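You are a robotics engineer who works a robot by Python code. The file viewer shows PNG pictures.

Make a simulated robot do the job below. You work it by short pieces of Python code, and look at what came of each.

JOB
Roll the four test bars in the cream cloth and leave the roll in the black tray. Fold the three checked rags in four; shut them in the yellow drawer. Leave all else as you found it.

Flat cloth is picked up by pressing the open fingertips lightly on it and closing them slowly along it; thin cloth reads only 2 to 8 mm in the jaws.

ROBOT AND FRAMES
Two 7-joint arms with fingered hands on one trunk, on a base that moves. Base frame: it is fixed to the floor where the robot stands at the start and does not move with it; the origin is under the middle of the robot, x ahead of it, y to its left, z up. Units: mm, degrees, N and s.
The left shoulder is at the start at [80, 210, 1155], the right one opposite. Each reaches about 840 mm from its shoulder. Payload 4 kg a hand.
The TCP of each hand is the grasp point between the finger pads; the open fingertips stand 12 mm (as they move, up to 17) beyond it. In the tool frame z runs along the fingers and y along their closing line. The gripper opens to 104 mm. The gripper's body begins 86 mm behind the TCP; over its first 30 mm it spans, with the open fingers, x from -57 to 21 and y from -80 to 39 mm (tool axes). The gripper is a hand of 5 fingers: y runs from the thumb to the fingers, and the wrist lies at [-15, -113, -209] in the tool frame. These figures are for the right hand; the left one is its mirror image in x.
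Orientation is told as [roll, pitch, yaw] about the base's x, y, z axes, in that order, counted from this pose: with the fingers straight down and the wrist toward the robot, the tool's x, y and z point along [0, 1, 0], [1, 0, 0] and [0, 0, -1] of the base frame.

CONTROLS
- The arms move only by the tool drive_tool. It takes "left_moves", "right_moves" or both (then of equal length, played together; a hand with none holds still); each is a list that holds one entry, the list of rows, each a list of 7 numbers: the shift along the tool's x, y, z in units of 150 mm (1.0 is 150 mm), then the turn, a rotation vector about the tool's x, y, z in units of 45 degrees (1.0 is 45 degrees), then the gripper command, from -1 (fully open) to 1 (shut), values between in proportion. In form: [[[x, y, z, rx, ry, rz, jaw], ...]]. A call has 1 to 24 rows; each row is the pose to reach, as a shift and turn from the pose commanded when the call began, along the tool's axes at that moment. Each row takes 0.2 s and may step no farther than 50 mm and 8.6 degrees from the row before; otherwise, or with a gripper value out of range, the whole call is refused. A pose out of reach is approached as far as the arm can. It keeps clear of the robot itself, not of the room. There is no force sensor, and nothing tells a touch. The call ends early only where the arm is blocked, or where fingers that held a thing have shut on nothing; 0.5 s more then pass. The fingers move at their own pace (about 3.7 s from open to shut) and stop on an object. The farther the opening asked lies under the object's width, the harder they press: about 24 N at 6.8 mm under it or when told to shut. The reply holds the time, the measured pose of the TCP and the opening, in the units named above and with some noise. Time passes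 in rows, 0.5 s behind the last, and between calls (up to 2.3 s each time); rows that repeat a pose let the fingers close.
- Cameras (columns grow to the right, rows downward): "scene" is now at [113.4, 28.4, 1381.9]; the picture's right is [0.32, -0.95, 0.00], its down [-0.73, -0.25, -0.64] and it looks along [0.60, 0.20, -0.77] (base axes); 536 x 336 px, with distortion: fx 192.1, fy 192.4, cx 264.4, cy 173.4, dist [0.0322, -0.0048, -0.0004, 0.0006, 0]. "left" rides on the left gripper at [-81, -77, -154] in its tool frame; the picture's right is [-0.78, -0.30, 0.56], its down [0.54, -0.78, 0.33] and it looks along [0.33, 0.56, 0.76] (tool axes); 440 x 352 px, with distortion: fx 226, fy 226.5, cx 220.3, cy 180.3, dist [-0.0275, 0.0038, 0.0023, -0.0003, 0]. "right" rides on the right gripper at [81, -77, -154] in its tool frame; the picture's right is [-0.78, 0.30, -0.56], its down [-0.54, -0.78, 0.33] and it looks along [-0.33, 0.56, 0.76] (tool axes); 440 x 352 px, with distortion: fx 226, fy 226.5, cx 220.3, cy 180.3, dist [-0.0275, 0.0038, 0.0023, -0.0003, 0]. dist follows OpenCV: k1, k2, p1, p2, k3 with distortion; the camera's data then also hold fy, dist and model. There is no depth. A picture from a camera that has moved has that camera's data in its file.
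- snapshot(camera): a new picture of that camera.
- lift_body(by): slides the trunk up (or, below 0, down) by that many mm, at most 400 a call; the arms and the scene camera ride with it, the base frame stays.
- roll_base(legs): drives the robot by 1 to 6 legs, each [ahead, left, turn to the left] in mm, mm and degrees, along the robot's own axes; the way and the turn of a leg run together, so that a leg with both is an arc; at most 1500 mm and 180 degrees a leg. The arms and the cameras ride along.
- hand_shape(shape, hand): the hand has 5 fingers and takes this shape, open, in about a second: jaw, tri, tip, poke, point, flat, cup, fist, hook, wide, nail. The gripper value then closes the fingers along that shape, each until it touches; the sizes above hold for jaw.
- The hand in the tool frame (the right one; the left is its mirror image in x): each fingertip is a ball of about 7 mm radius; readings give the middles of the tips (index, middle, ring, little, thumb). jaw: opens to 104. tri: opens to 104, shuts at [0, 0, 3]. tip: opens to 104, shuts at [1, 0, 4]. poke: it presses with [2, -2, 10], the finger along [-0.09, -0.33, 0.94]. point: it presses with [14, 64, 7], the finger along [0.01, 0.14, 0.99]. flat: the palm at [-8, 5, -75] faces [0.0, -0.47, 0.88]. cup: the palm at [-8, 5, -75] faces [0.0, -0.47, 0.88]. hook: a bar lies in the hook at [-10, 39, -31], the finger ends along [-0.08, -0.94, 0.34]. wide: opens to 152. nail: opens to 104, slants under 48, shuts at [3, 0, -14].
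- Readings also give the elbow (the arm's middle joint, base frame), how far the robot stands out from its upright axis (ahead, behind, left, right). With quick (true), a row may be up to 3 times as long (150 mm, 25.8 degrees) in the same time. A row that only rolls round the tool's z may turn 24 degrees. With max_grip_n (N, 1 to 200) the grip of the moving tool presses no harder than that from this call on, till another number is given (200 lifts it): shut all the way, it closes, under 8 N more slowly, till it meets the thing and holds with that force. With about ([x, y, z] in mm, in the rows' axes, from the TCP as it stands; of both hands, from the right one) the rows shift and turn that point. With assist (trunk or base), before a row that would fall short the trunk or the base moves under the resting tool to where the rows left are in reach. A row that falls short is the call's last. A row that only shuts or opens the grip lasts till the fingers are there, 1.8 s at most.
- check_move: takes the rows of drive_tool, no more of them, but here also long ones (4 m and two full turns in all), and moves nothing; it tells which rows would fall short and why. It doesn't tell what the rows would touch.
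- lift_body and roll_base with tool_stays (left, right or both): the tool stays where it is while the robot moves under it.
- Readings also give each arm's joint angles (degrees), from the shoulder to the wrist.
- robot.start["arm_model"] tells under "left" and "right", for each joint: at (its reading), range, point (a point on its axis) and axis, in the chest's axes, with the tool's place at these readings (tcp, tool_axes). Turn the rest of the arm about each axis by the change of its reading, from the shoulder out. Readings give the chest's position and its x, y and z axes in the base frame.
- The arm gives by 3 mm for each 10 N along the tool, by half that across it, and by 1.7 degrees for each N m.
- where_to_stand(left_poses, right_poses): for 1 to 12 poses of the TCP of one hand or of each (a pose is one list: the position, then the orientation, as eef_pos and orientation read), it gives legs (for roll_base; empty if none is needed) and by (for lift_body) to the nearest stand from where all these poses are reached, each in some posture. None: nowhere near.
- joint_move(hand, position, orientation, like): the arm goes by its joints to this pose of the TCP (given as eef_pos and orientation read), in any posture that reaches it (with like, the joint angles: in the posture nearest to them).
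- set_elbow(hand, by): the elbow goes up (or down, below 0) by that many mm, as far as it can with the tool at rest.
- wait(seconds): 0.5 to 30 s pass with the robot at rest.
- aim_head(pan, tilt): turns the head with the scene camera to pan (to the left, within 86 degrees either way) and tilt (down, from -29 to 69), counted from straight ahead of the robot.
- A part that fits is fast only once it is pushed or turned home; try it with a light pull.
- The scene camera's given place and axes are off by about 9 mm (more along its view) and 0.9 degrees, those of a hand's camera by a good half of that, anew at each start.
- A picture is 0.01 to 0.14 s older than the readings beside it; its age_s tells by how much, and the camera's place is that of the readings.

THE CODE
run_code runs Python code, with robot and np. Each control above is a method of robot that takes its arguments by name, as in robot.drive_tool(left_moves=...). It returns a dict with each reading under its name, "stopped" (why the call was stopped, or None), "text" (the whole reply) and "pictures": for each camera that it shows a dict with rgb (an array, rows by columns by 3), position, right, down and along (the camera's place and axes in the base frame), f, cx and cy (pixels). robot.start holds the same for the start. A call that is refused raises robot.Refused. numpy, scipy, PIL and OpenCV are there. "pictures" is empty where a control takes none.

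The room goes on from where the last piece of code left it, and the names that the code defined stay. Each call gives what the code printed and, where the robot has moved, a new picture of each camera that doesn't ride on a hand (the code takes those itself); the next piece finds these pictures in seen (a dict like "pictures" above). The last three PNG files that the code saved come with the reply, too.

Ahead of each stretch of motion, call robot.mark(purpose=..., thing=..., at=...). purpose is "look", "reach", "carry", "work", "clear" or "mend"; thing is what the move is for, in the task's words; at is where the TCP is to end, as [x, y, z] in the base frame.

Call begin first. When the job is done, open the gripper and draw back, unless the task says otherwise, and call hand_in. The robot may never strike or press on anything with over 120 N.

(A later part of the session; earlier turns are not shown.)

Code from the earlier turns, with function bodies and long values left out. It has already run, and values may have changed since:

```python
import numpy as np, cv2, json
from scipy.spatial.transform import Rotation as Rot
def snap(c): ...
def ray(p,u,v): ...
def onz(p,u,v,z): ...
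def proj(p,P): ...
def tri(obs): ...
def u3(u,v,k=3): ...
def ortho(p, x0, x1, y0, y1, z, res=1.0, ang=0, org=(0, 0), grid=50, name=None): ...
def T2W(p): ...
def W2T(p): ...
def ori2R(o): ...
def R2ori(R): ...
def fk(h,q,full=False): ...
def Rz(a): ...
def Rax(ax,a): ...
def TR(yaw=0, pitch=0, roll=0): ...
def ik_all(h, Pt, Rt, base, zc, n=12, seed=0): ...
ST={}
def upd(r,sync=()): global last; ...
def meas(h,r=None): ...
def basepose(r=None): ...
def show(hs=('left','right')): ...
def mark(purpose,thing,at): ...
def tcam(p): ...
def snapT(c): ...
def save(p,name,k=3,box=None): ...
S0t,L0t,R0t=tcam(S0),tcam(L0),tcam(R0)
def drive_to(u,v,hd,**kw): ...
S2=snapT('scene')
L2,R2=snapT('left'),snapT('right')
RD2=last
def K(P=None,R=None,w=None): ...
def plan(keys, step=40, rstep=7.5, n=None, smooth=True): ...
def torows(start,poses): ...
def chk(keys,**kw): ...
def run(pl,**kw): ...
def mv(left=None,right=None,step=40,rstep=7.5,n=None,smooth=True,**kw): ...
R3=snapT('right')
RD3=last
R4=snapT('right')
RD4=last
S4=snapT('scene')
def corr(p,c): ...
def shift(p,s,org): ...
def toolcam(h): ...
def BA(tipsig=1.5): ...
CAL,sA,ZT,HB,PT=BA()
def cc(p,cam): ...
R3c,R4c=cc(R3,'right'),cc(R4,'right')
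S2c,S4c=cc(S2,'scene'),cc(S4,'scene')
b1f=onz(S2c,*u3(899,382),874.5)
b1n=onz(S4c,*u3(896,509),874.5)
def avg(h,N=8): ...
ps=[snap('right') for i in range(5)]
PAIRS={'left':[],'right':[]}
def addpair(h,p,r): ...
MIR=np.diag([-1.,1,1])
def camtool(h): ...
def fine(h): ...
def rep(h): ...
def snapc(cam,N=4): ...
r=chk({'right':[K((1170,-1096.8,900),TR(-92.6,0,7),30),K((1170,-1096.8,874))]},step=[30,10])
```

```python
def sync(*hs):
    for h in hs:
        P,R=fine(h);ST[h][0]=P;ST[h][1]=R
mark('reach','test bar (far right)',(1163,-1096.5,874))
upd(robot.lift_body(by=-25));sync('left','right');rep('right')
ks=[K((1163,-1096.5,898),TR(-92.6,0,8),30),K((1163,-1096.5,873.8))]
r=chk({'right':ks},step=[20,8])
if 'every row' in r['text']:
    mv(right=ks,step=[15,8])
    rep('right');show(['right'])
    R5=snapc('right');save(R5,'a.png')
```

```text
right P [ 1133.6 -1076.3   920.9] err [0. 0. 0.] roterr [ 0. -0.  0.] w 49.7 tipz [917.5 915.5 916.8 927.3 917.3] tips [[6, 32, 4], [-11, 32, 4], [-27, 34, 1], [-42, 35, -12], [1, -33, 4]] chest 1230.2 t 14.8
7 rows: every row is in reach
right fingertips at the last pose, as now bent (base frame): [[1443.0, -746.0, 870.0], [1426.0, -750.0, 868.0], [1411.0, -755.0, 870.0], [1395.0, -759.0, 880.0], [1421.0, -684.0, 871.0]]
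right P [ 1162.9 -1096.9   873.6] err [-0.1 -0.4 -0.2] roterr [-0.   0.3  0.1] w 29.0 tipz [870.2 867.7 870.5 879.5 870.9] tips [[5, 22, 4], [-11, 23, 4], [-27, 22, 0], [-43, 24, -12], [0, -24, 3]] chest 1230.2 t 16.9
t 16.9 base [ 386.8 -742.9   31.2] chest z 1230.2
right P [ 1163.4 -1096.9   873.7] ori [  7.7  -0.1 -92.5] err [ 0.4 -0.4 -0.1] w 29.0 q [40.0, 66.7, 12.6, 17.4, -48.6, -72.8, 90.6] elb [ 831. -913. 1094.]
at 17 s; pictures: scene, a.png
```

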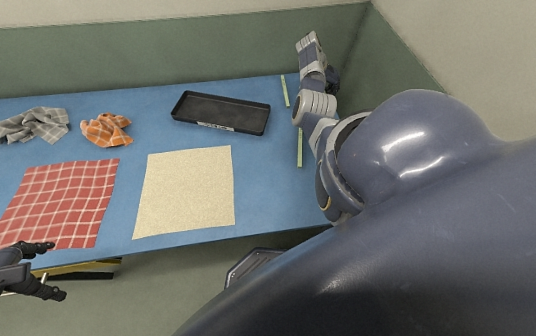

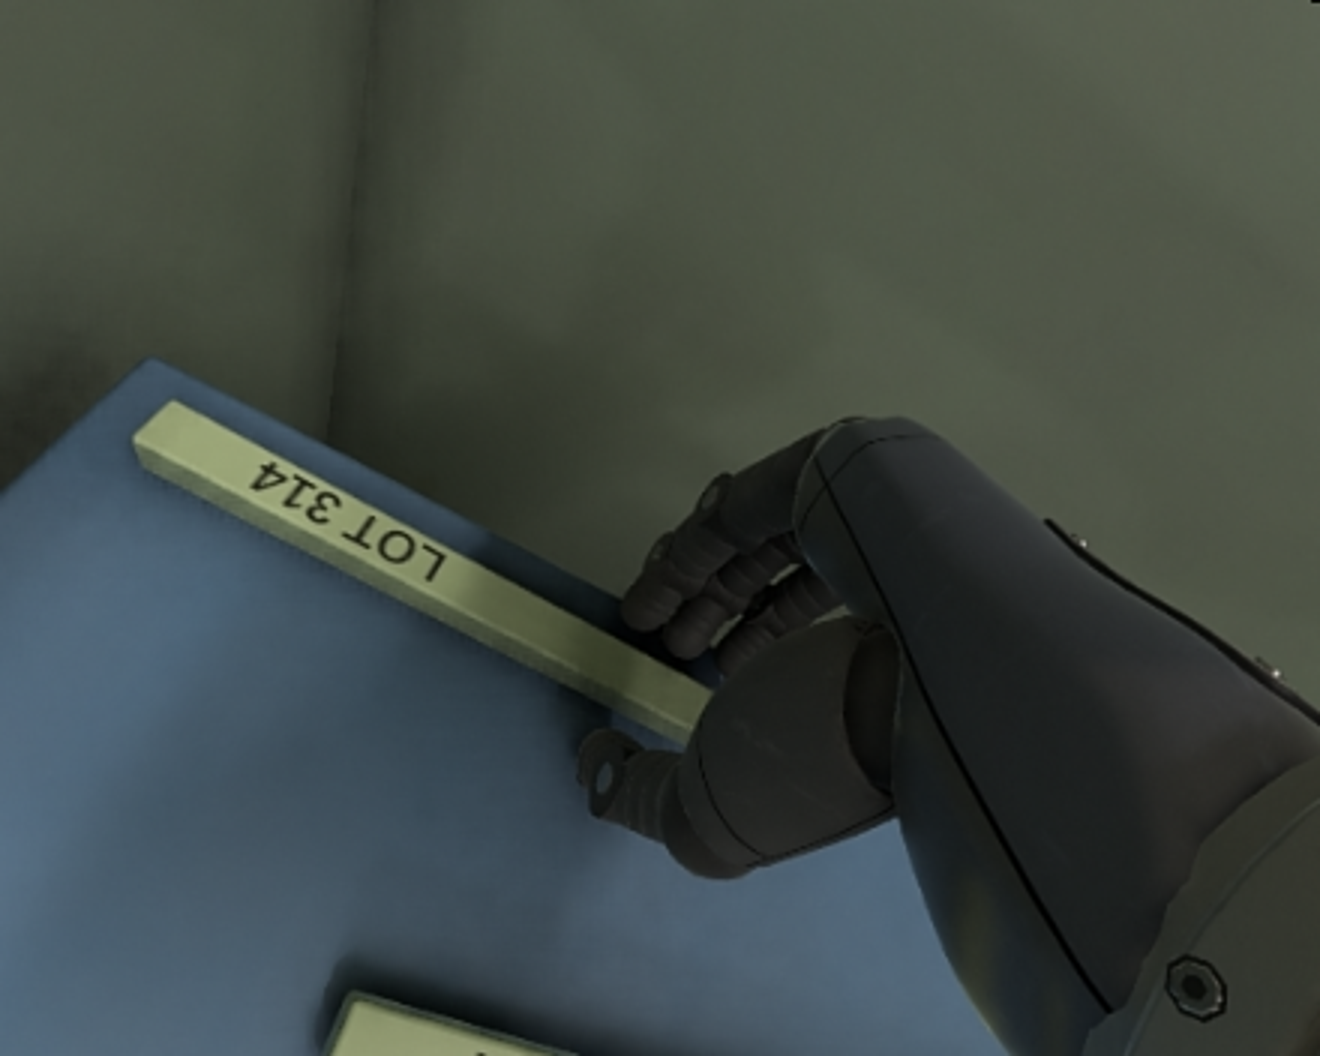

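```python
print('b4 FL top',tri([(R3c,*u3(567,186)),(R4c,*u3(134,452)),(R5,*u3(134,437))]))
print('b4 FR top',tri([(R3c,*u3(582,184)),(R4c,*u3(163,425)),(R5,*u3(173,401))]))
print('tFR',tri([(R3c,*u3(575,179)),(R4c,*u3(149,391)),(R5,*u3(152,358))]))
for z in (858,860,862,864): print(z,onz(R5,*u3(138,465),z).round(1))
mv(right=[K((1163,-1096.5,872.3),None,20),K(w=0)],n=[1,1],max_grip_n=20)
rep('right')
R6=snapc('right');save(R6,'a.png')
```

```text
b4 FL top (array([ 1296.4, -1096.3,   874.5]), [0.3, 0.2, 0.3])
b4 FR top (array([ 1295.9, -1108.7,   875. ]), [0.1, 0.1, 0.0])
tFR (array([ 1314.8, -1125.4,   858. ]), [0.1, 0.1, 0.2])
858 [ 1299.2 -1097.2   858. ]
860 [ 1298.3 -1096.4   860. ]
862 [ 1297.4 -1095.6   862. ]
864 [ 1296.6 -1094.8   864. ]
right P [ 1162.4 -1096.5   872.6] err [-0.6  0.   0.3] roterr [-0.1  0.3  0.1] w 9.0 tipz [870.  867.9 869.2 878.6 869.2] tips [[6, 12, 3], [-11, 11, 3], [-28, 10, 0], [-44, 9, -12], [1, -11, 4]] chest 1230.2 t 18.6
at 19 s; pictures: scene, a.png
```

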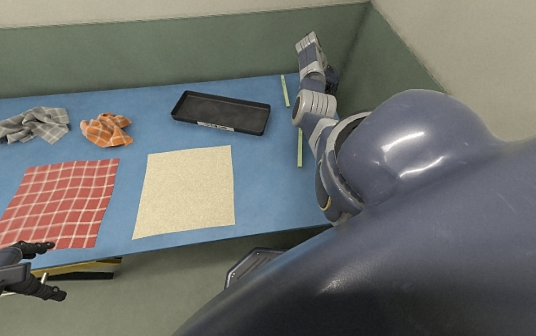

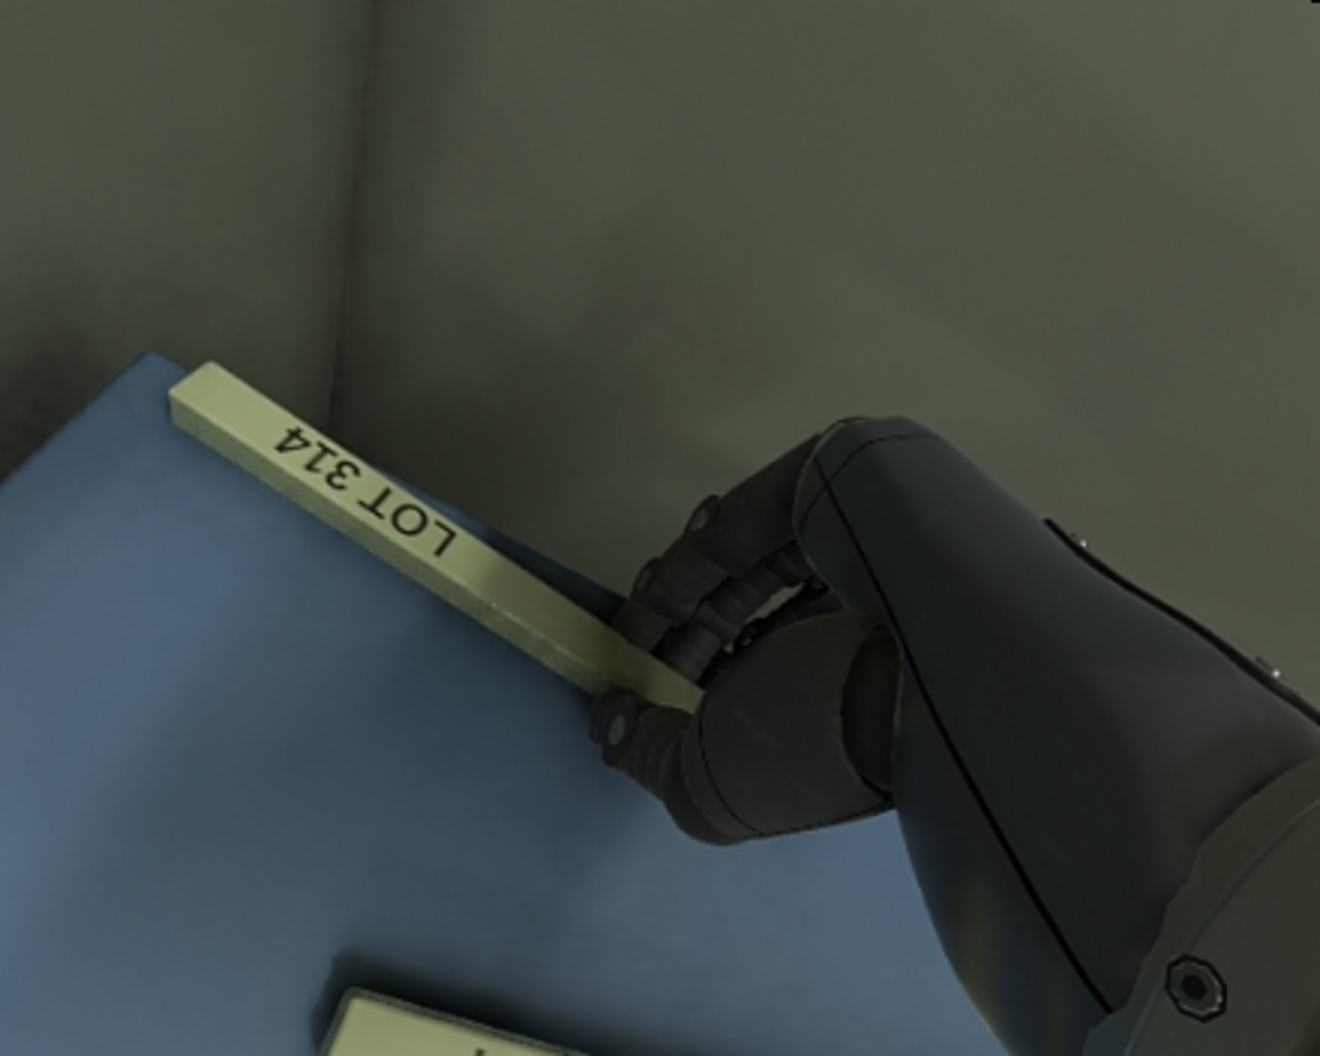

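```python
print([onz(R6,*u3(*uv),874.6).round(1) for uv in [(169,391),(210,361),(600,663),(650,655)]])
mark('carry','test bar (to lie beside the second bar)',(1066,-1045,873))
mv(right=[K((1158,-1094,890)),K((1066,-1046,893),TR(-86,0,8))],step=[8,30])
rep('right')
R7=snapc('right');save(R7,'a.png')
```

```text
[array([ 1297.2, -1109.7,   874.6]), array([ 1295.3, -1122.1,   874.6]), array([ 1174.8, -1094.8,   874.6]), array([ 1162.1, -1103.3,   874.6])]
right P [ 1065.7 -1045.6   893.1] err [-0.3  0.4  0.1] roterr [-0.   0.  -0.1] w 8.8 tipz [890.2 888.3 890.  898.9 890.4] tips [[7, 12, 4], [-11, 11, 3], [-28, 11, -1], [-44, 9, -12], [1, -13, 3]] chest 1230.2 t 21.1
at 21 s; pictures: scene, a.png
```

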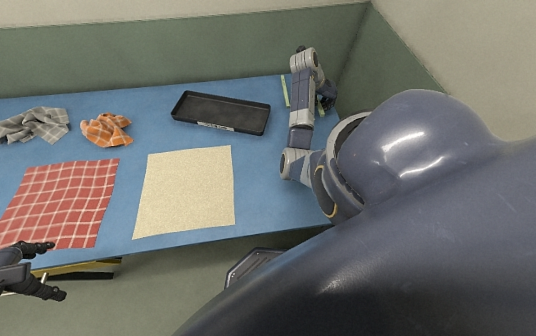

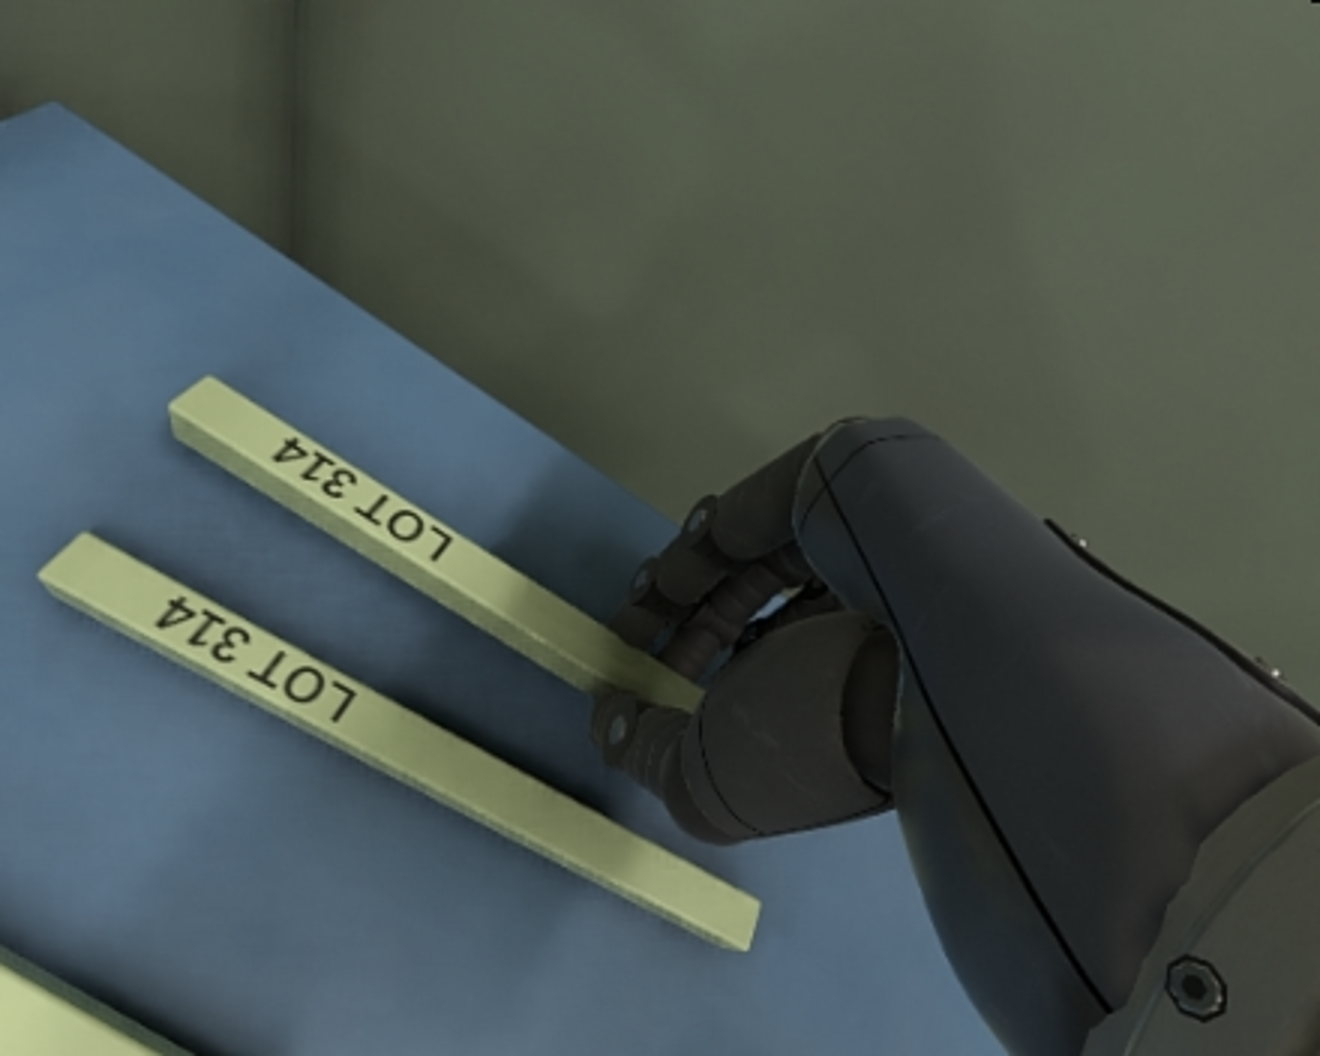

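```python
mv(right=[K((1065,-1045.5,873.3)),K(w=20)],step=8,n=[None,1])
mark('reach','two test bars side by side',(1100,-1026,872))
mv(right=[K((1067,-1044,893),None,30),K((1100,-1026,895),TR(-89.6,0,1),72),K((1100,-1026,872.3))],n=[3,7,3])
rep('right')
R8=snapc('right');save(R8,'a.png')
```

```text
right P [ 1099.7 -1026.1   872.4] err [-0.3 -0.1  0.1] roterr [ 0.   0.1 -0.1] w 71.5 tipz [868.6 868.5 872.2 884.2 869.6] tips [[6, 43, 4], [-11, 42, 4], [-29, 42, 0], [-42, 44, -12], [-1, -44, 3]] chest 1230.2 t 25.9
at 26 s; pictures: scene, a.png
```

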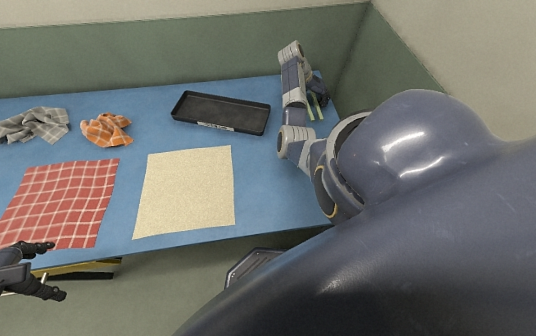

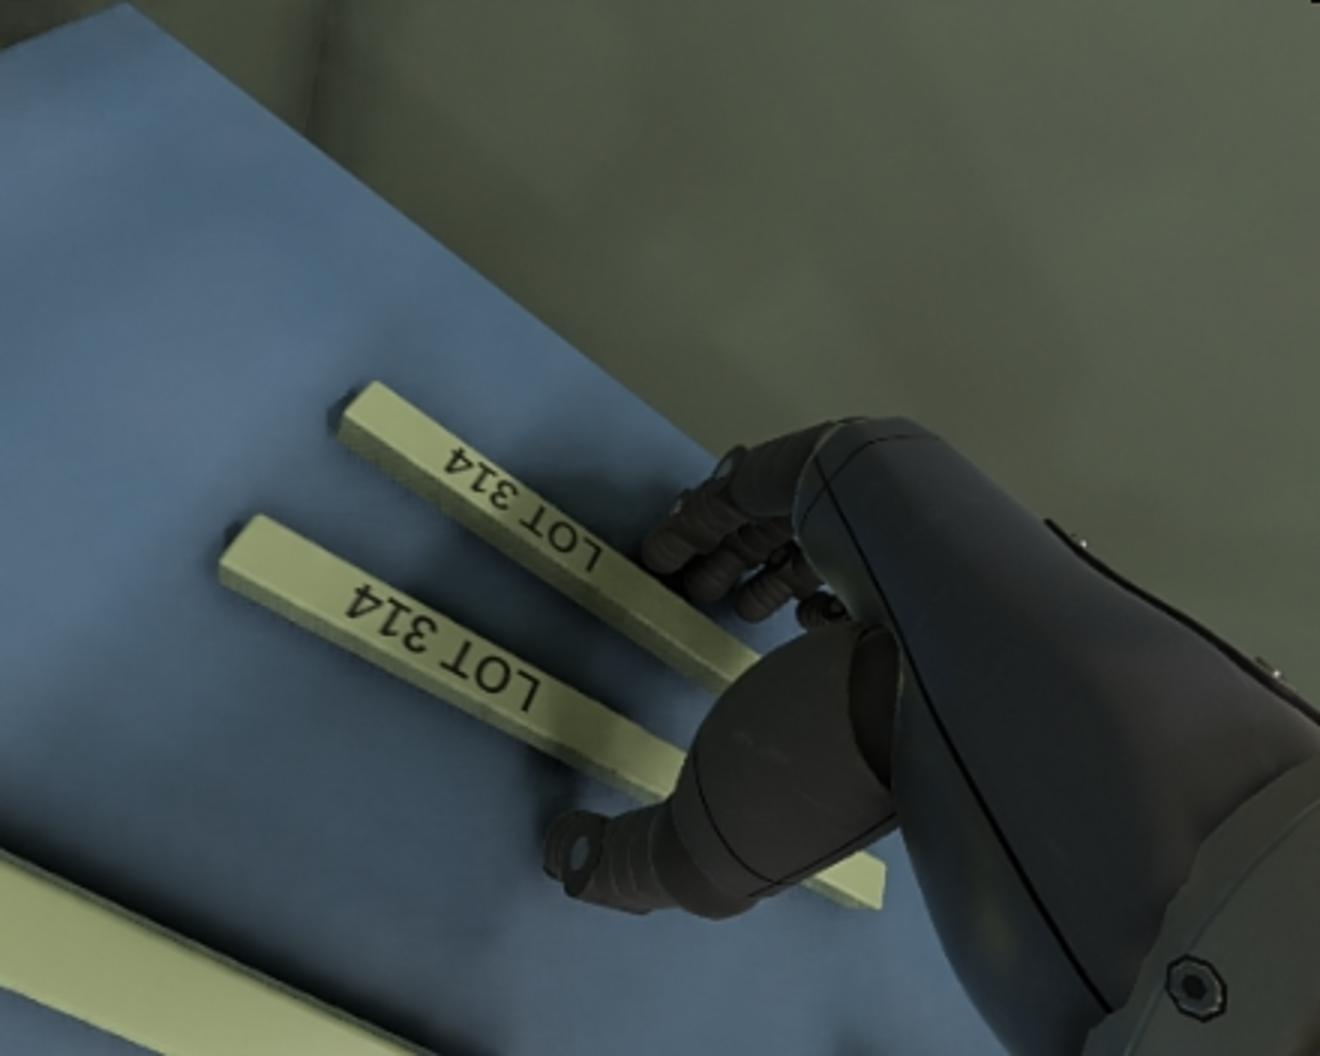

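```python
mv(right=[K((1100,-1026,871.6),None,60),K(w=0)],n=[2,1],max_grip_n=20)
rep('right')
R9=snapc('right');save(R9,'a.png')
```

```text
right P [ 1099.5 -1025.7   871.9] err [-0.5  0.3  0.3] roterr [ 0.   0.1 -0.1] w 21.3 tipz [868.6 868.6 870.8 883.2 868.9] tips [[7, 16, 4], [-11, 16, 3], [-28, 16, 1], [-44, 39, -12], [1, -21, 3]] chest 1230.2 t 29.1
at 33 s; pictures: scene, a.png
```

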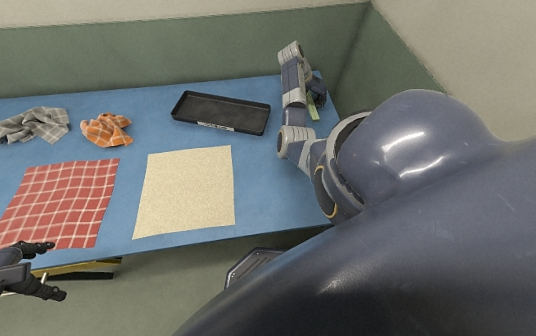

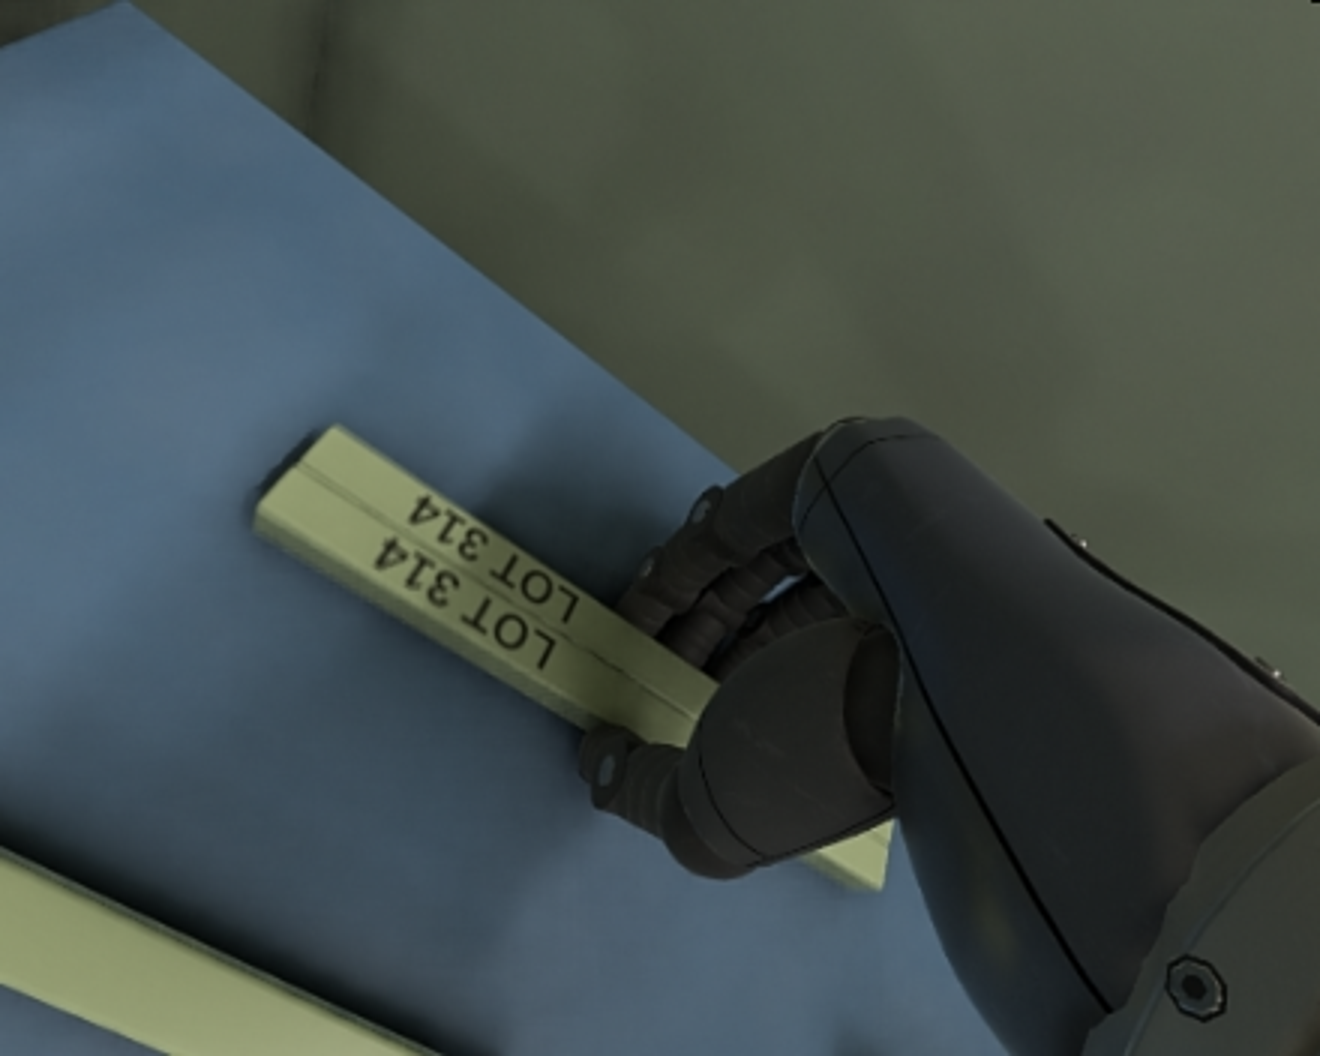

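```python
pts=[onz(R9,*u3(*uv),874.6) for uv in [(254,510),(337,424),(882,889)]];print(np.round(pts,1))
d=pts[0]-pts[2];ang=np.degrees(np.arctan2(d[1],d[0]));cen=(pts[1]+pts[2])/2;print(ang,cen,np.linalg.norm(d))
Ph,Rh=fine('right')
def place_pose(Ph,Rh,cen,ang,tcen,tang,dz):
    Rd=Rz(tang-ang);P=Rd@(Ph-cen)+np.r_[tcen,cen[2]+dz];return P,Rd@Rh
Pp,Rp=place_pose(Ph,Rh,cen,ang,(737,-516),88.6,2.0);print(Pp,R2ori(Rp))
ks=[K((1095,-1020,905)),K((900,-760,940),TR(-45,0,1)),K(Pp+[0,0,25],Rp),K(Pp)]
chk({'right':ks});
print(ik_all('right',Pp,Rp,basepose(),1230,6)[:3])
```

```text
[[ 1199.8 -1011.5   874.6]
 [ 1198.4 -1040.1   874.6]
 [  999.7 -1006.8   874.6]]
-1.3455872292543272 [ 1099.02765371 -1023.46052169   874.6       ] 200.19670815771053
[ 739.40359852 -515.5456269   873.99121448] [0.96099443 0.01263975 0.22480743]
19 rows: every row is in reach
right fingertips at the last pose, as now bent (base frame): [[871.0, -268.0, 870.0], [876.0, -284.0, 871.0], [881.0, -301.0, 874.0], [881.0, -317.0, 886.0], [837.0, -286.0, 871.0]]
[(array([ -48.,   21.,   -0.,   93.,  -37., -102.,   68.]), array([ 579., -796.,  943.]), 13), (array([ -30.,   22.,  -24.,   93.,  -29., -106.,   74.]), array([ 616., -802.,  946.]), 9), (array([ -30.,   22.,  -24.,   93.,  -29., -106.,   74.]), array([ 617., -802.,  946.]), 9)]
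at 36 s; pictures: scene
```

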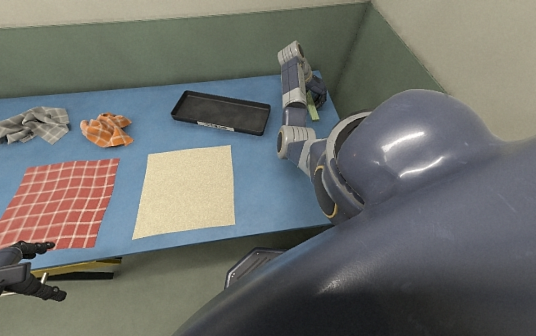

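```python
mark('carry','two test bars onto the cream cloth',Pp)
mv(right=[K((1095,-1020,900)),K((900,-760,940),TR(-45,0,1)),K(Pp+[0,0,18],Rp)],step=[12,40,36])
rep('right');show(['right'])
R10=snapc('right');save(R10,'a.png')
```

```text
right P [ 739.2 -513.   891.8] err [-0.3  2.5 -0.2] roterr [-0.3  0.1 -0.1] w 19.4 tipz [888.4 888.6 891.  902.8 888.6] tips [[7, 16, 4], [-11, 16, 3], [-27, 16, 0], [-44, 12, -12], [0, -21, 3]] chest 1230.1 t 41.9
t 41.9 base [ 386.8 -742.9   31.2] chest z 1230.1
right P [ 739.9 -512.7  891.8] ori [0.5 0.  0.2] err [ 0.5  2.8 -0.2] w 19.4 q [-47.4, 22.1, -1.8, 95.6, -37.3, -106.0, 66.0] elb [ 584. -785.  945.]
at 46 s; pictures: scene, a.png
```

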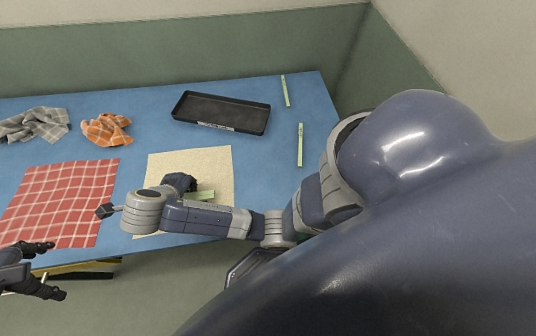

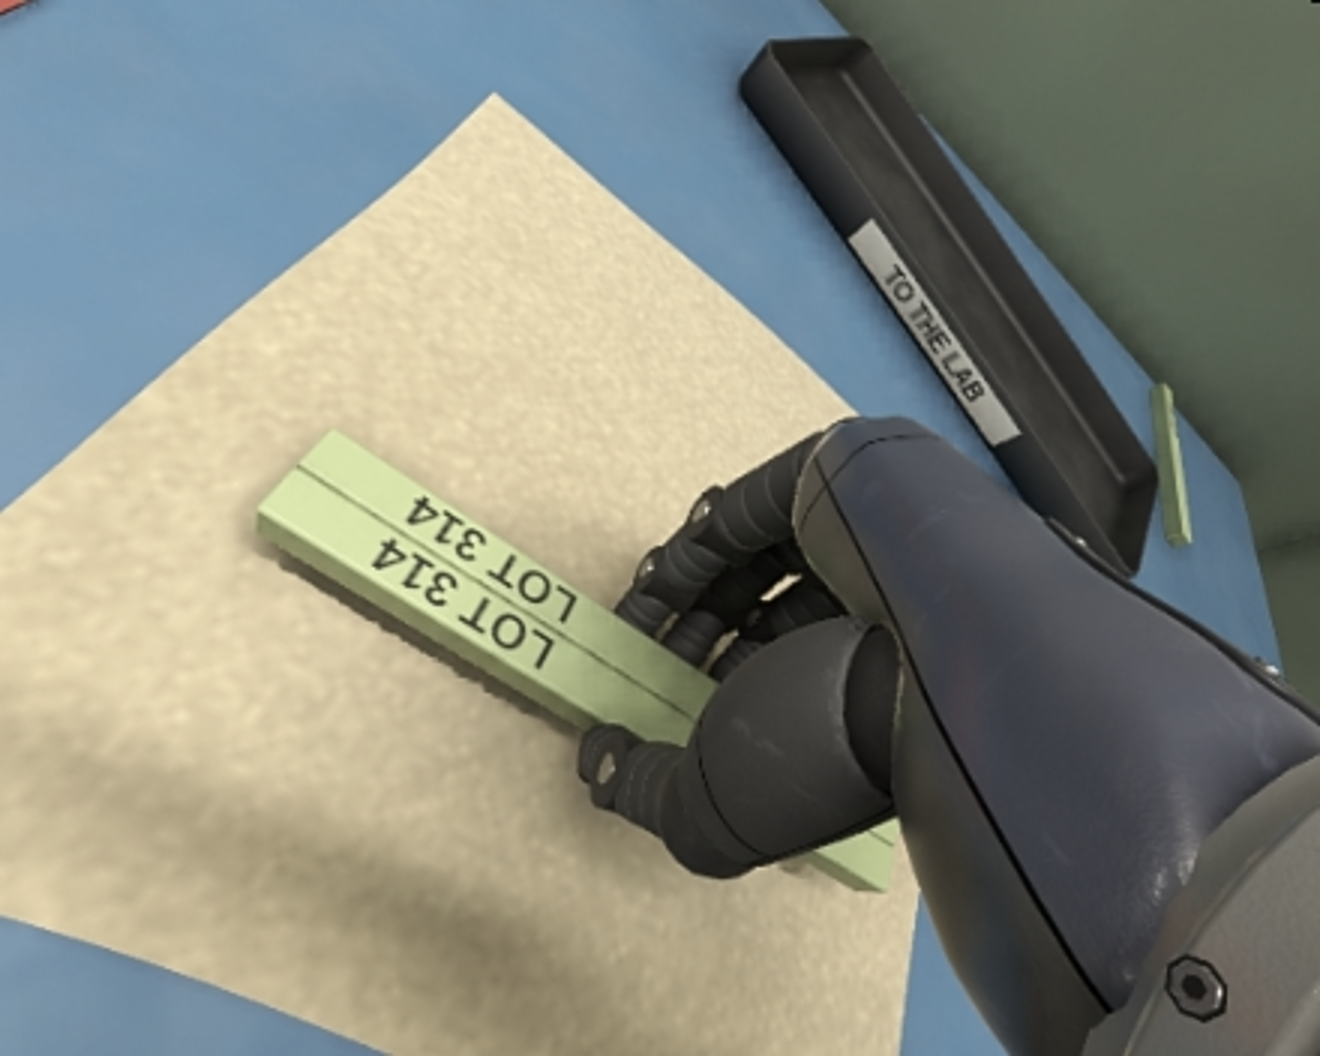

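```python
print([onz(R10,*u3(*uv),862).round(0) for uv in [(495,92),(0,513),(0,915),(390,1055),(918,895),(901,1055)]])
print([onz(R10,*u3(*uv),894.5).round(0) for uv in [(257,511),(334,429),(887,891)]])
sync('right')
mv(right=[K((739.4,-516,873.8))],step=6)
rep('right')
```

```text
[array([ 944., -372.,  862.]), array([ 708., -369.,  862.]), array([ 643., -419.,  862.]), array([ 643., -502.,  862.]), array([ 736., -670.,  862.]), array([ 684., -669.,  862.])]
[array([ 725., -414.,  894.]), array([ 752., -415.,  894.]), array([ 720., -616.,  894.])]
right P [ 740.4 -516.5  873.6] err [ 1.  -0.5 -0.2] roterr [ 0. -0. -0.] w 19.1 tipz [869.8 870.3 874.2 884.5 870.4] tips [[6, 16, 4], [-11, 16, 3], [-27, 16, -1], [-44, 12, -12], [0, -21, 3]] chest 1230.1 t 50.1
at 51 s; pictures: scene
```

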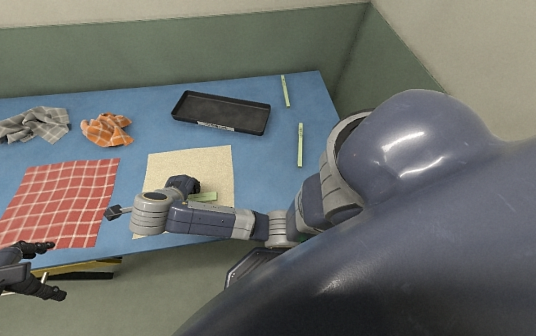

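```python
mark('clear','two test bars on the cream cloth',(740,-520,925))
mv(right=[K(w=34),K((742,-520,925))],n=[1,3])
R11=snapc('right');save(R11,'b.png')
mark('reach','test bar (far left)',(1162,-931,872))
ks=[K((900,-740,945),TR(-45,0,3),32),K((1150,-929,915),TR(-94.2,0,8),30),K((1162,-931,890))]
r=chk({'right':ks+[K((1162,-931,872)),K((1150,-931,895)),K((853,-958,895),TR(-99,0,8)),K((853,-958,873)),K((890,-948,872),TR(-104.8,0,1))]})
mv(right=ks,step=[42,42,12])
rep('right')
R12=snapc('right');save(R12,'a.png')
```

```text
30 rows: every row is in reach
right fingertips at the last pose, as now bent (base frame): [[1133.0, -676.0, 866.0], [1116.0, -677.0, 866.0], [1099.0, -679.0, 870.0], [1084.0, -681.0, 881.0], [1126.0, -628.0, 867.0]]
right P [1162.7 -932.1  887.7] err [ 0.7 -1.1 -2.3] roterr [0.  0.3 0.3] w 31.9 tipz [884.2 883.5 884.3 893.5 884.5] tips [[6, 22, 4], [-11, 22, 3], [-28, 23, 0], [-43, 26, -12], [0, -23, 3]] chest 1229.9 t 59.0
at 59 s; pictures: scene, b.png, a.png
```

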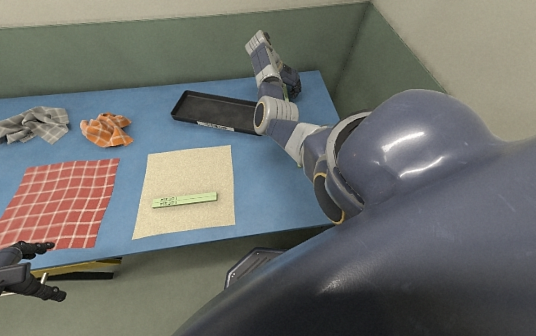

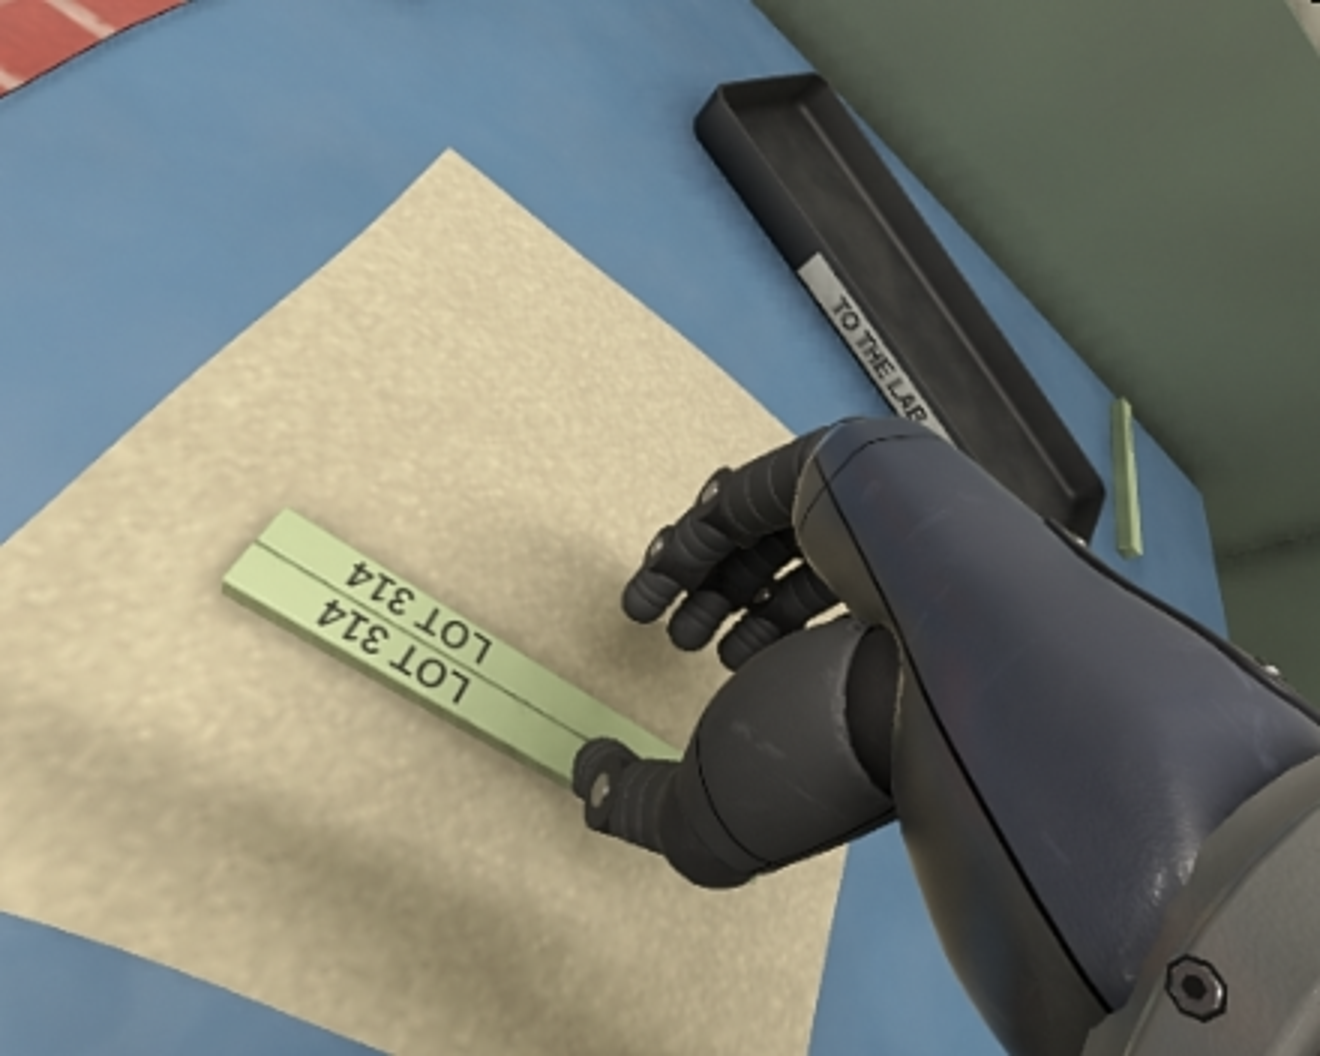

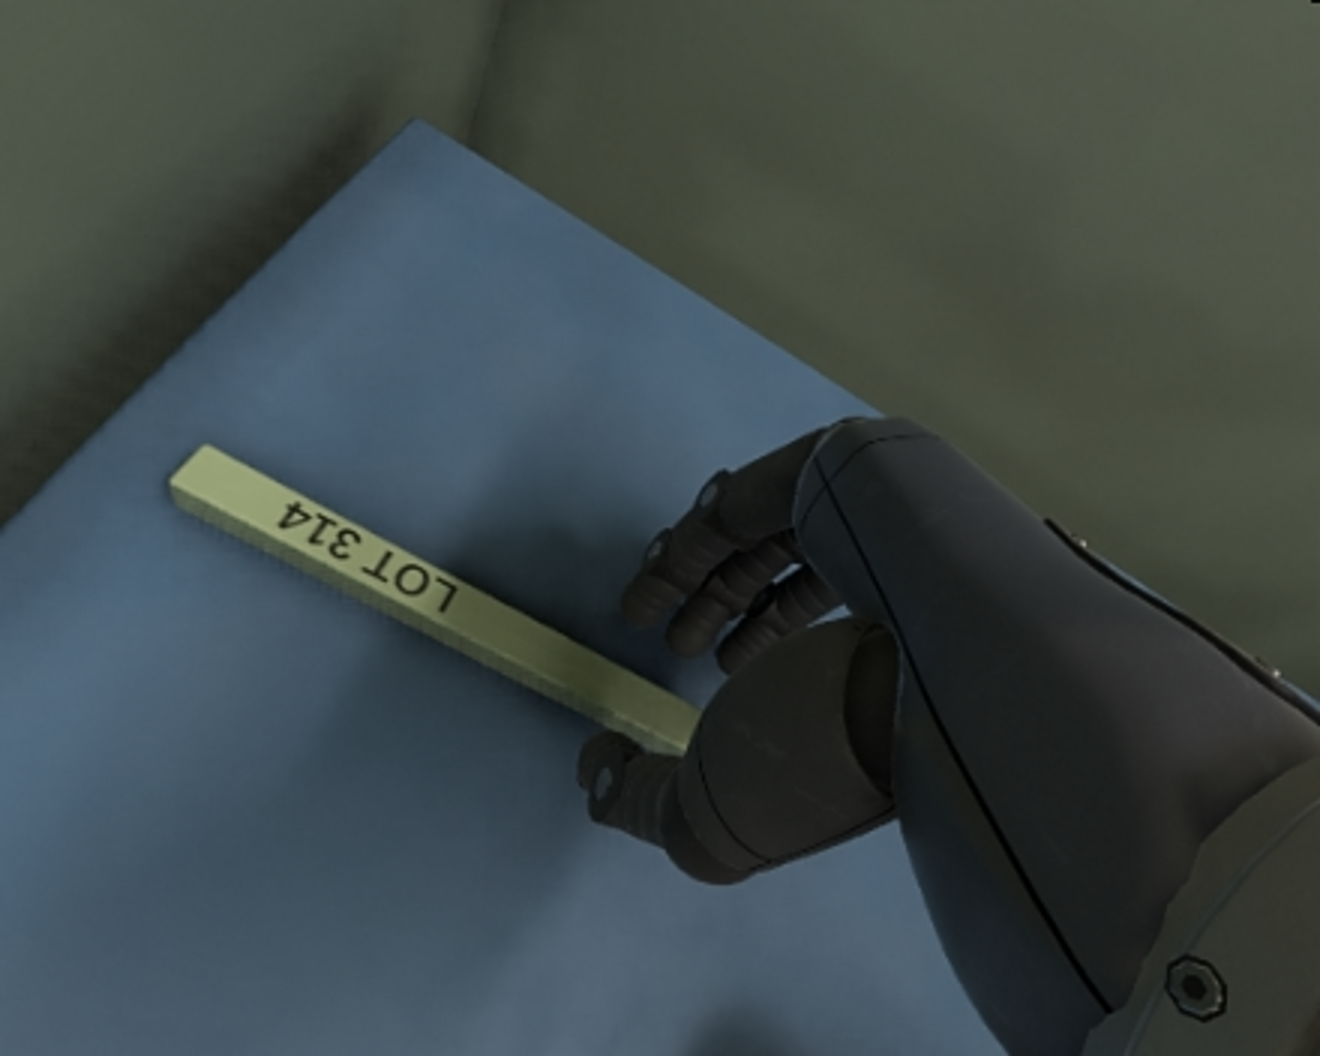

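```python
pts=np.array([onz(R12,*u3(*uv),874.6) for uv in [(169,481),(206,444),(683,752),(700,709)]]);print(pts.round(1))
sync('right')
mv(right=[K((1162,-931,872.3),TR(-94.2,0,8)),K(w=0)],step=6,n=[None,1])
rep('right')
R13=snapc('right');save(R13,'b.png')
mark('carry','test bar (to lie beside the fourth bar)',(857,-959,873))
mv(right=[K((1156,-932,890)),K((1040,-968,905),TR(-96,0,8)),K((858,-960,893),TR(-99.5,0,8))],step=[8,38,32])
rep('right');show(['right'])
R14=snapc('right');save(R14,'a.png')
```

```text
[[1289.9 -934.   874.6]
 [1288.8 -947.2  874.6]
 [1138.5 -922.3  874.6]
 [1136.3 -936.5  874.6]]
right P [1162.8 -930.7  873.1] err [0.8 0.3 0.8] roterr [ 0.4 -0.2 -0.2] w 7.0 tipz [869.1 868.9 868.7 879.5 870.8] tips [[5, 9, 5], [-11, 8, 3], [-27, 8, 1], [-42, 5, -12], [1, -14, 3]] chest 1229.9 t 62.0
right P [ 857.8 -958.8  891.7] err [-0.2  1.2 -1.3] roterr [ 0.1  0.  -0.2] w 6.2 tipz [889.  886.6 888.  898.3 888.7] tips [[9, 7, 4], [-9, 8, 4], [-27, 9, 0], [-42, 5, -12], [0, -15, 3]] chest 1229.8 t 65.8
t 65.8 base [ 386.8 -742.9   31.2] chest z 1229.8
right P [ 858.  -958.6  891.8] ori [  8.    0.1 -99.7] err [ 0.   1.4 -1.2] w 6.2 q [-7.3, 9.0, 33.6, 112.5, -47.7, -114.2, 85.1] elb [ 582. -850.  931.]
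at 66 s; pictures: scene, b.png, a.png
```

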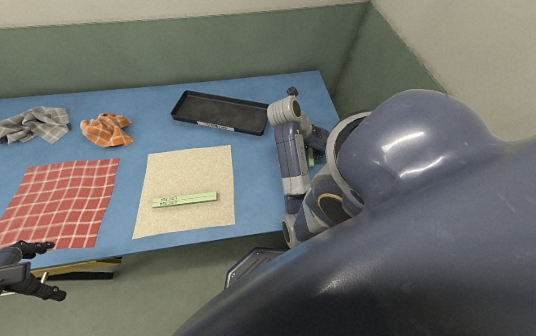

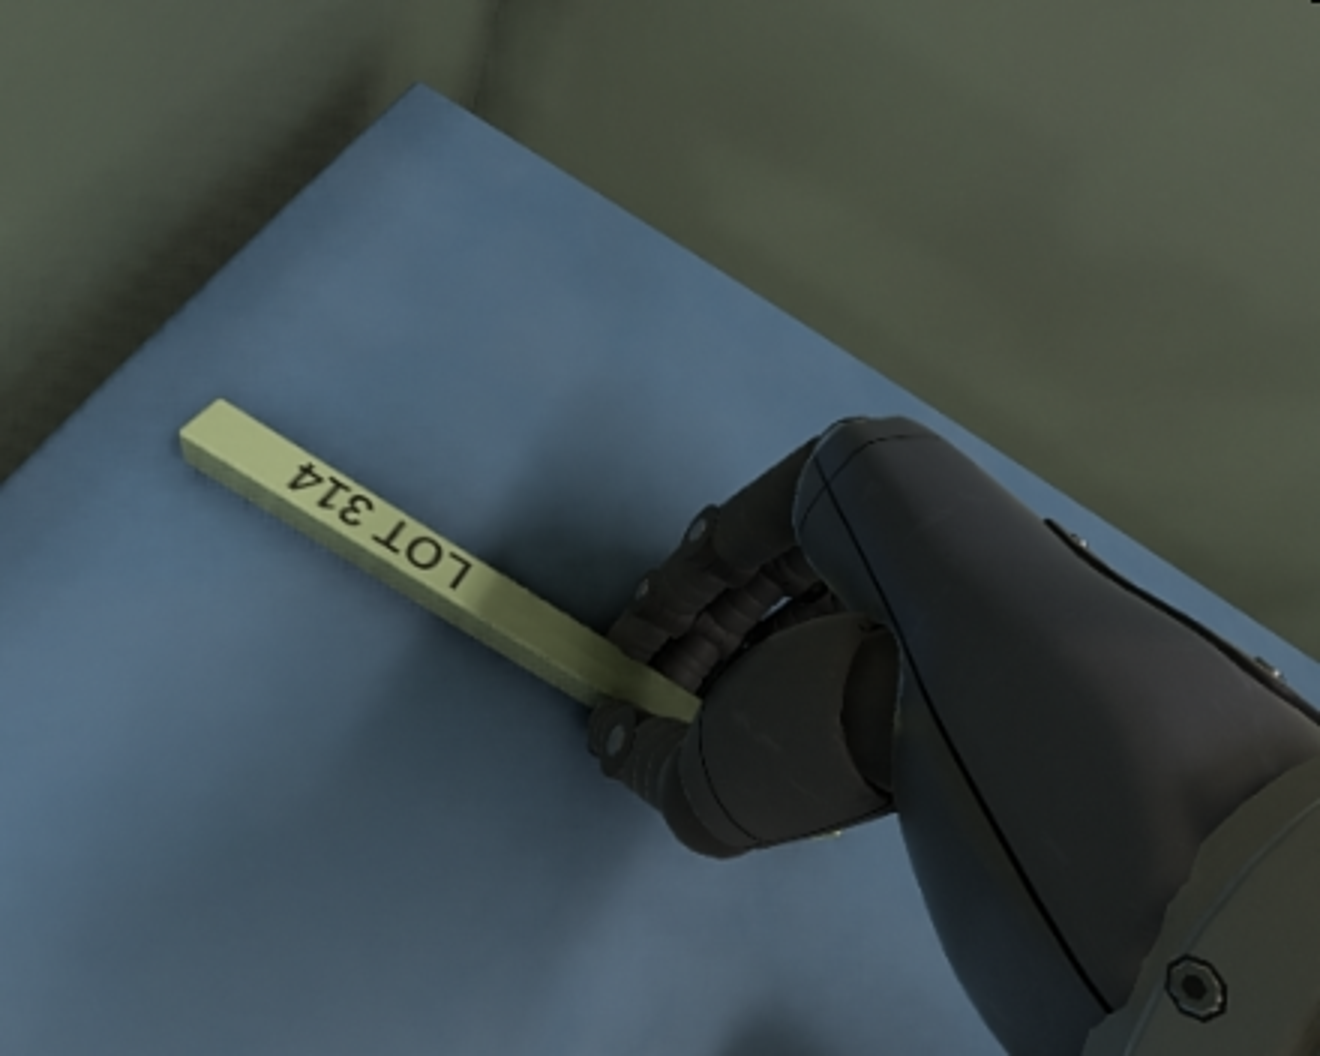

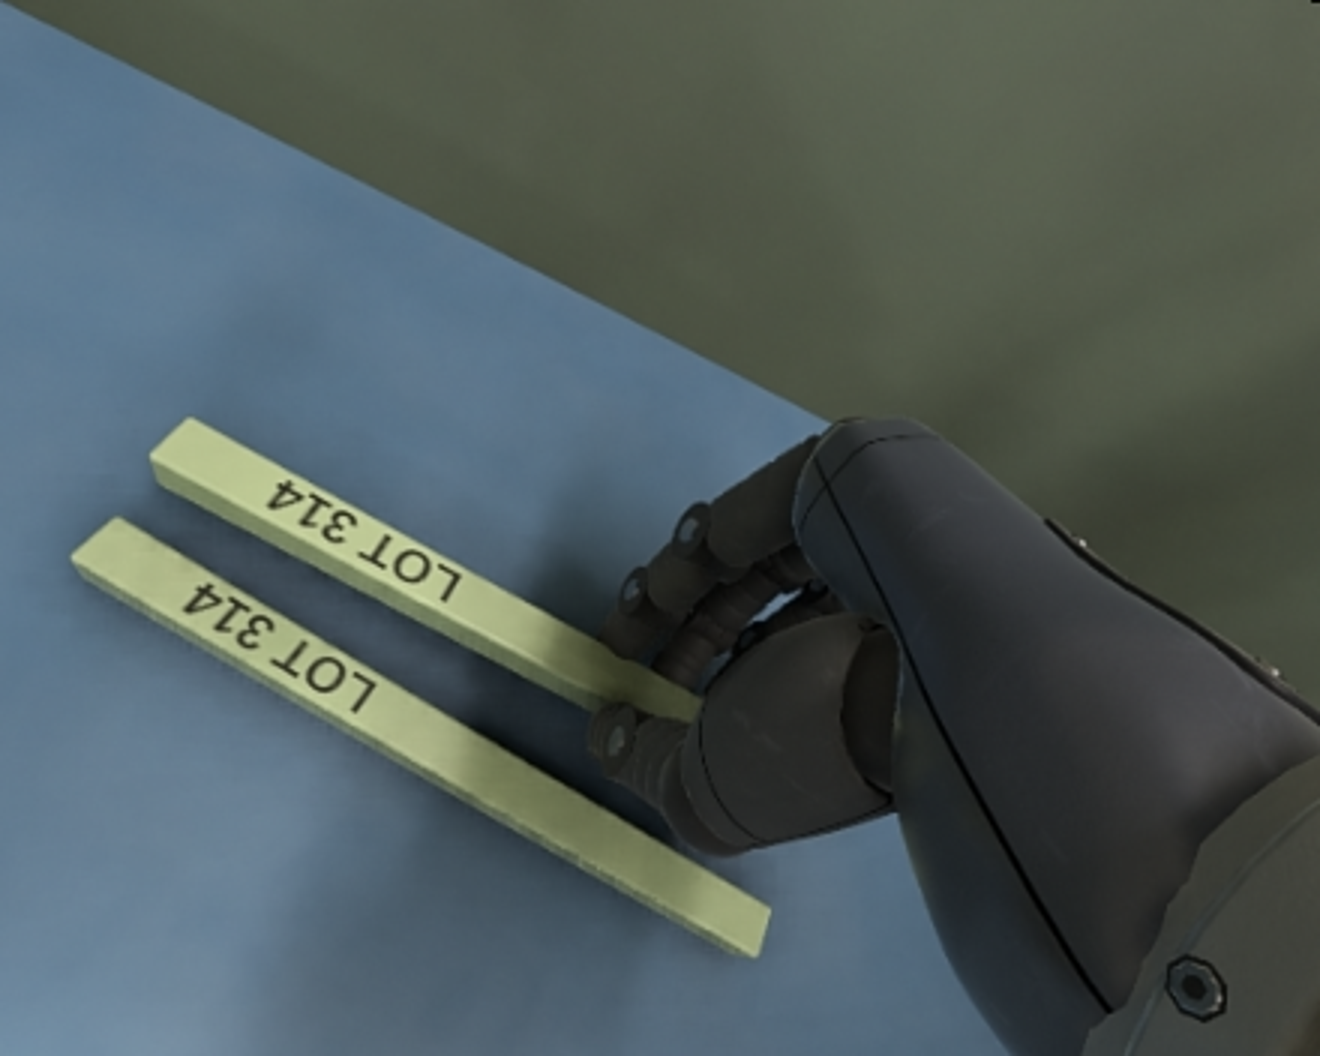

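```python
p1=np.array([onz(R14,*u3(*uv),874.6) for uv in [(70,558),(117,516),(757,957),(770,909)]]);print(p1.round(1))
p3=np.array([onz(R14,*u3(*uv),893.3) for uv in [(150,456),(190,417),(640,660)]]);print(p3.round(1))
c1=p1.mean(0);d=p1[0]+p1[1]-p1[2]-p1[3];a1=np.degrees(np.arctan2(d[1],d[0]));d=p3[1]-p3[2];a3=np.degrees(np.arctan2(d[1],d[0]));print(c1,a1,a3)
sync('right')
ax=Rz(a1)[:,0];ay=Rz(a1)[:,1]
Pset=c1-ax*28-ay*41;Pset[2]=873.3
Pg=c1-ay*19.5;Pg[2]=872.2
ks=[K(Pset,TR(-99.7+(a1-a3),0,8)),K(w=20),K(Pset+[2,0,20],None,30),K(Pg+[0,0,22],TR(-90+a1,0,2),72),K(Pg)]
print(Pset,Pg);r=chk({'right':ks},step=[8,8,8,30,8]);
if 'every row' in r['text']:
    mv(right=ks[:2],step=7,n=[None,1])
    mark('reach','two test bars side by side',Pg)
    mv(right=ks[2:],n=[3,7,3]);rep('right')
    R15=snapc('right');save(R15,'a.png')
```

```text
[[ 994.2 -949.6  874.6]
 [ 991.1 -962.6  874.6]
 [ 801.1 -899.1  874.6]
 [ 798.  -911.5  874.6]]
[[ 985.5 -971.7  893.3]
 [ 983.3 -984.7  893.3]
 [ 859.  -963.3  893.3]]
[ 896.12576575 -930.69393594  874.6       ] -14.740539822206275 -9.765299521342573
[ 858.61516951 -963.22015875  873.3       ] [ 891.16414139 -949.55215123  872.2       ]
12 rows: every row is in reach
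right fingertips at the last pose, as now bent (base frame): [[1135.0, -660.0, 869.0], [1117.0, -662.0, 868.0], [1100.0, -663.0, 871.0], [1084.0, -659.0, 883.0], [1127.0, -638.0, 869.0]]
right P [ 890.8 -949.5  872.7] err [-0.4  0.1  0.5] roterr [-0.2 -0.2 -0.1] w 74.1 tipz [868.7 868.1 871.4 883.8 869.5] tips [[6, 43, 4], [-11, 43, 4], [-28, 43, 0], [-44, 45, -13], [0, -43, 3]] chest 1229.5 t 71.0
at 71 s; pictures: scene, a.png
```

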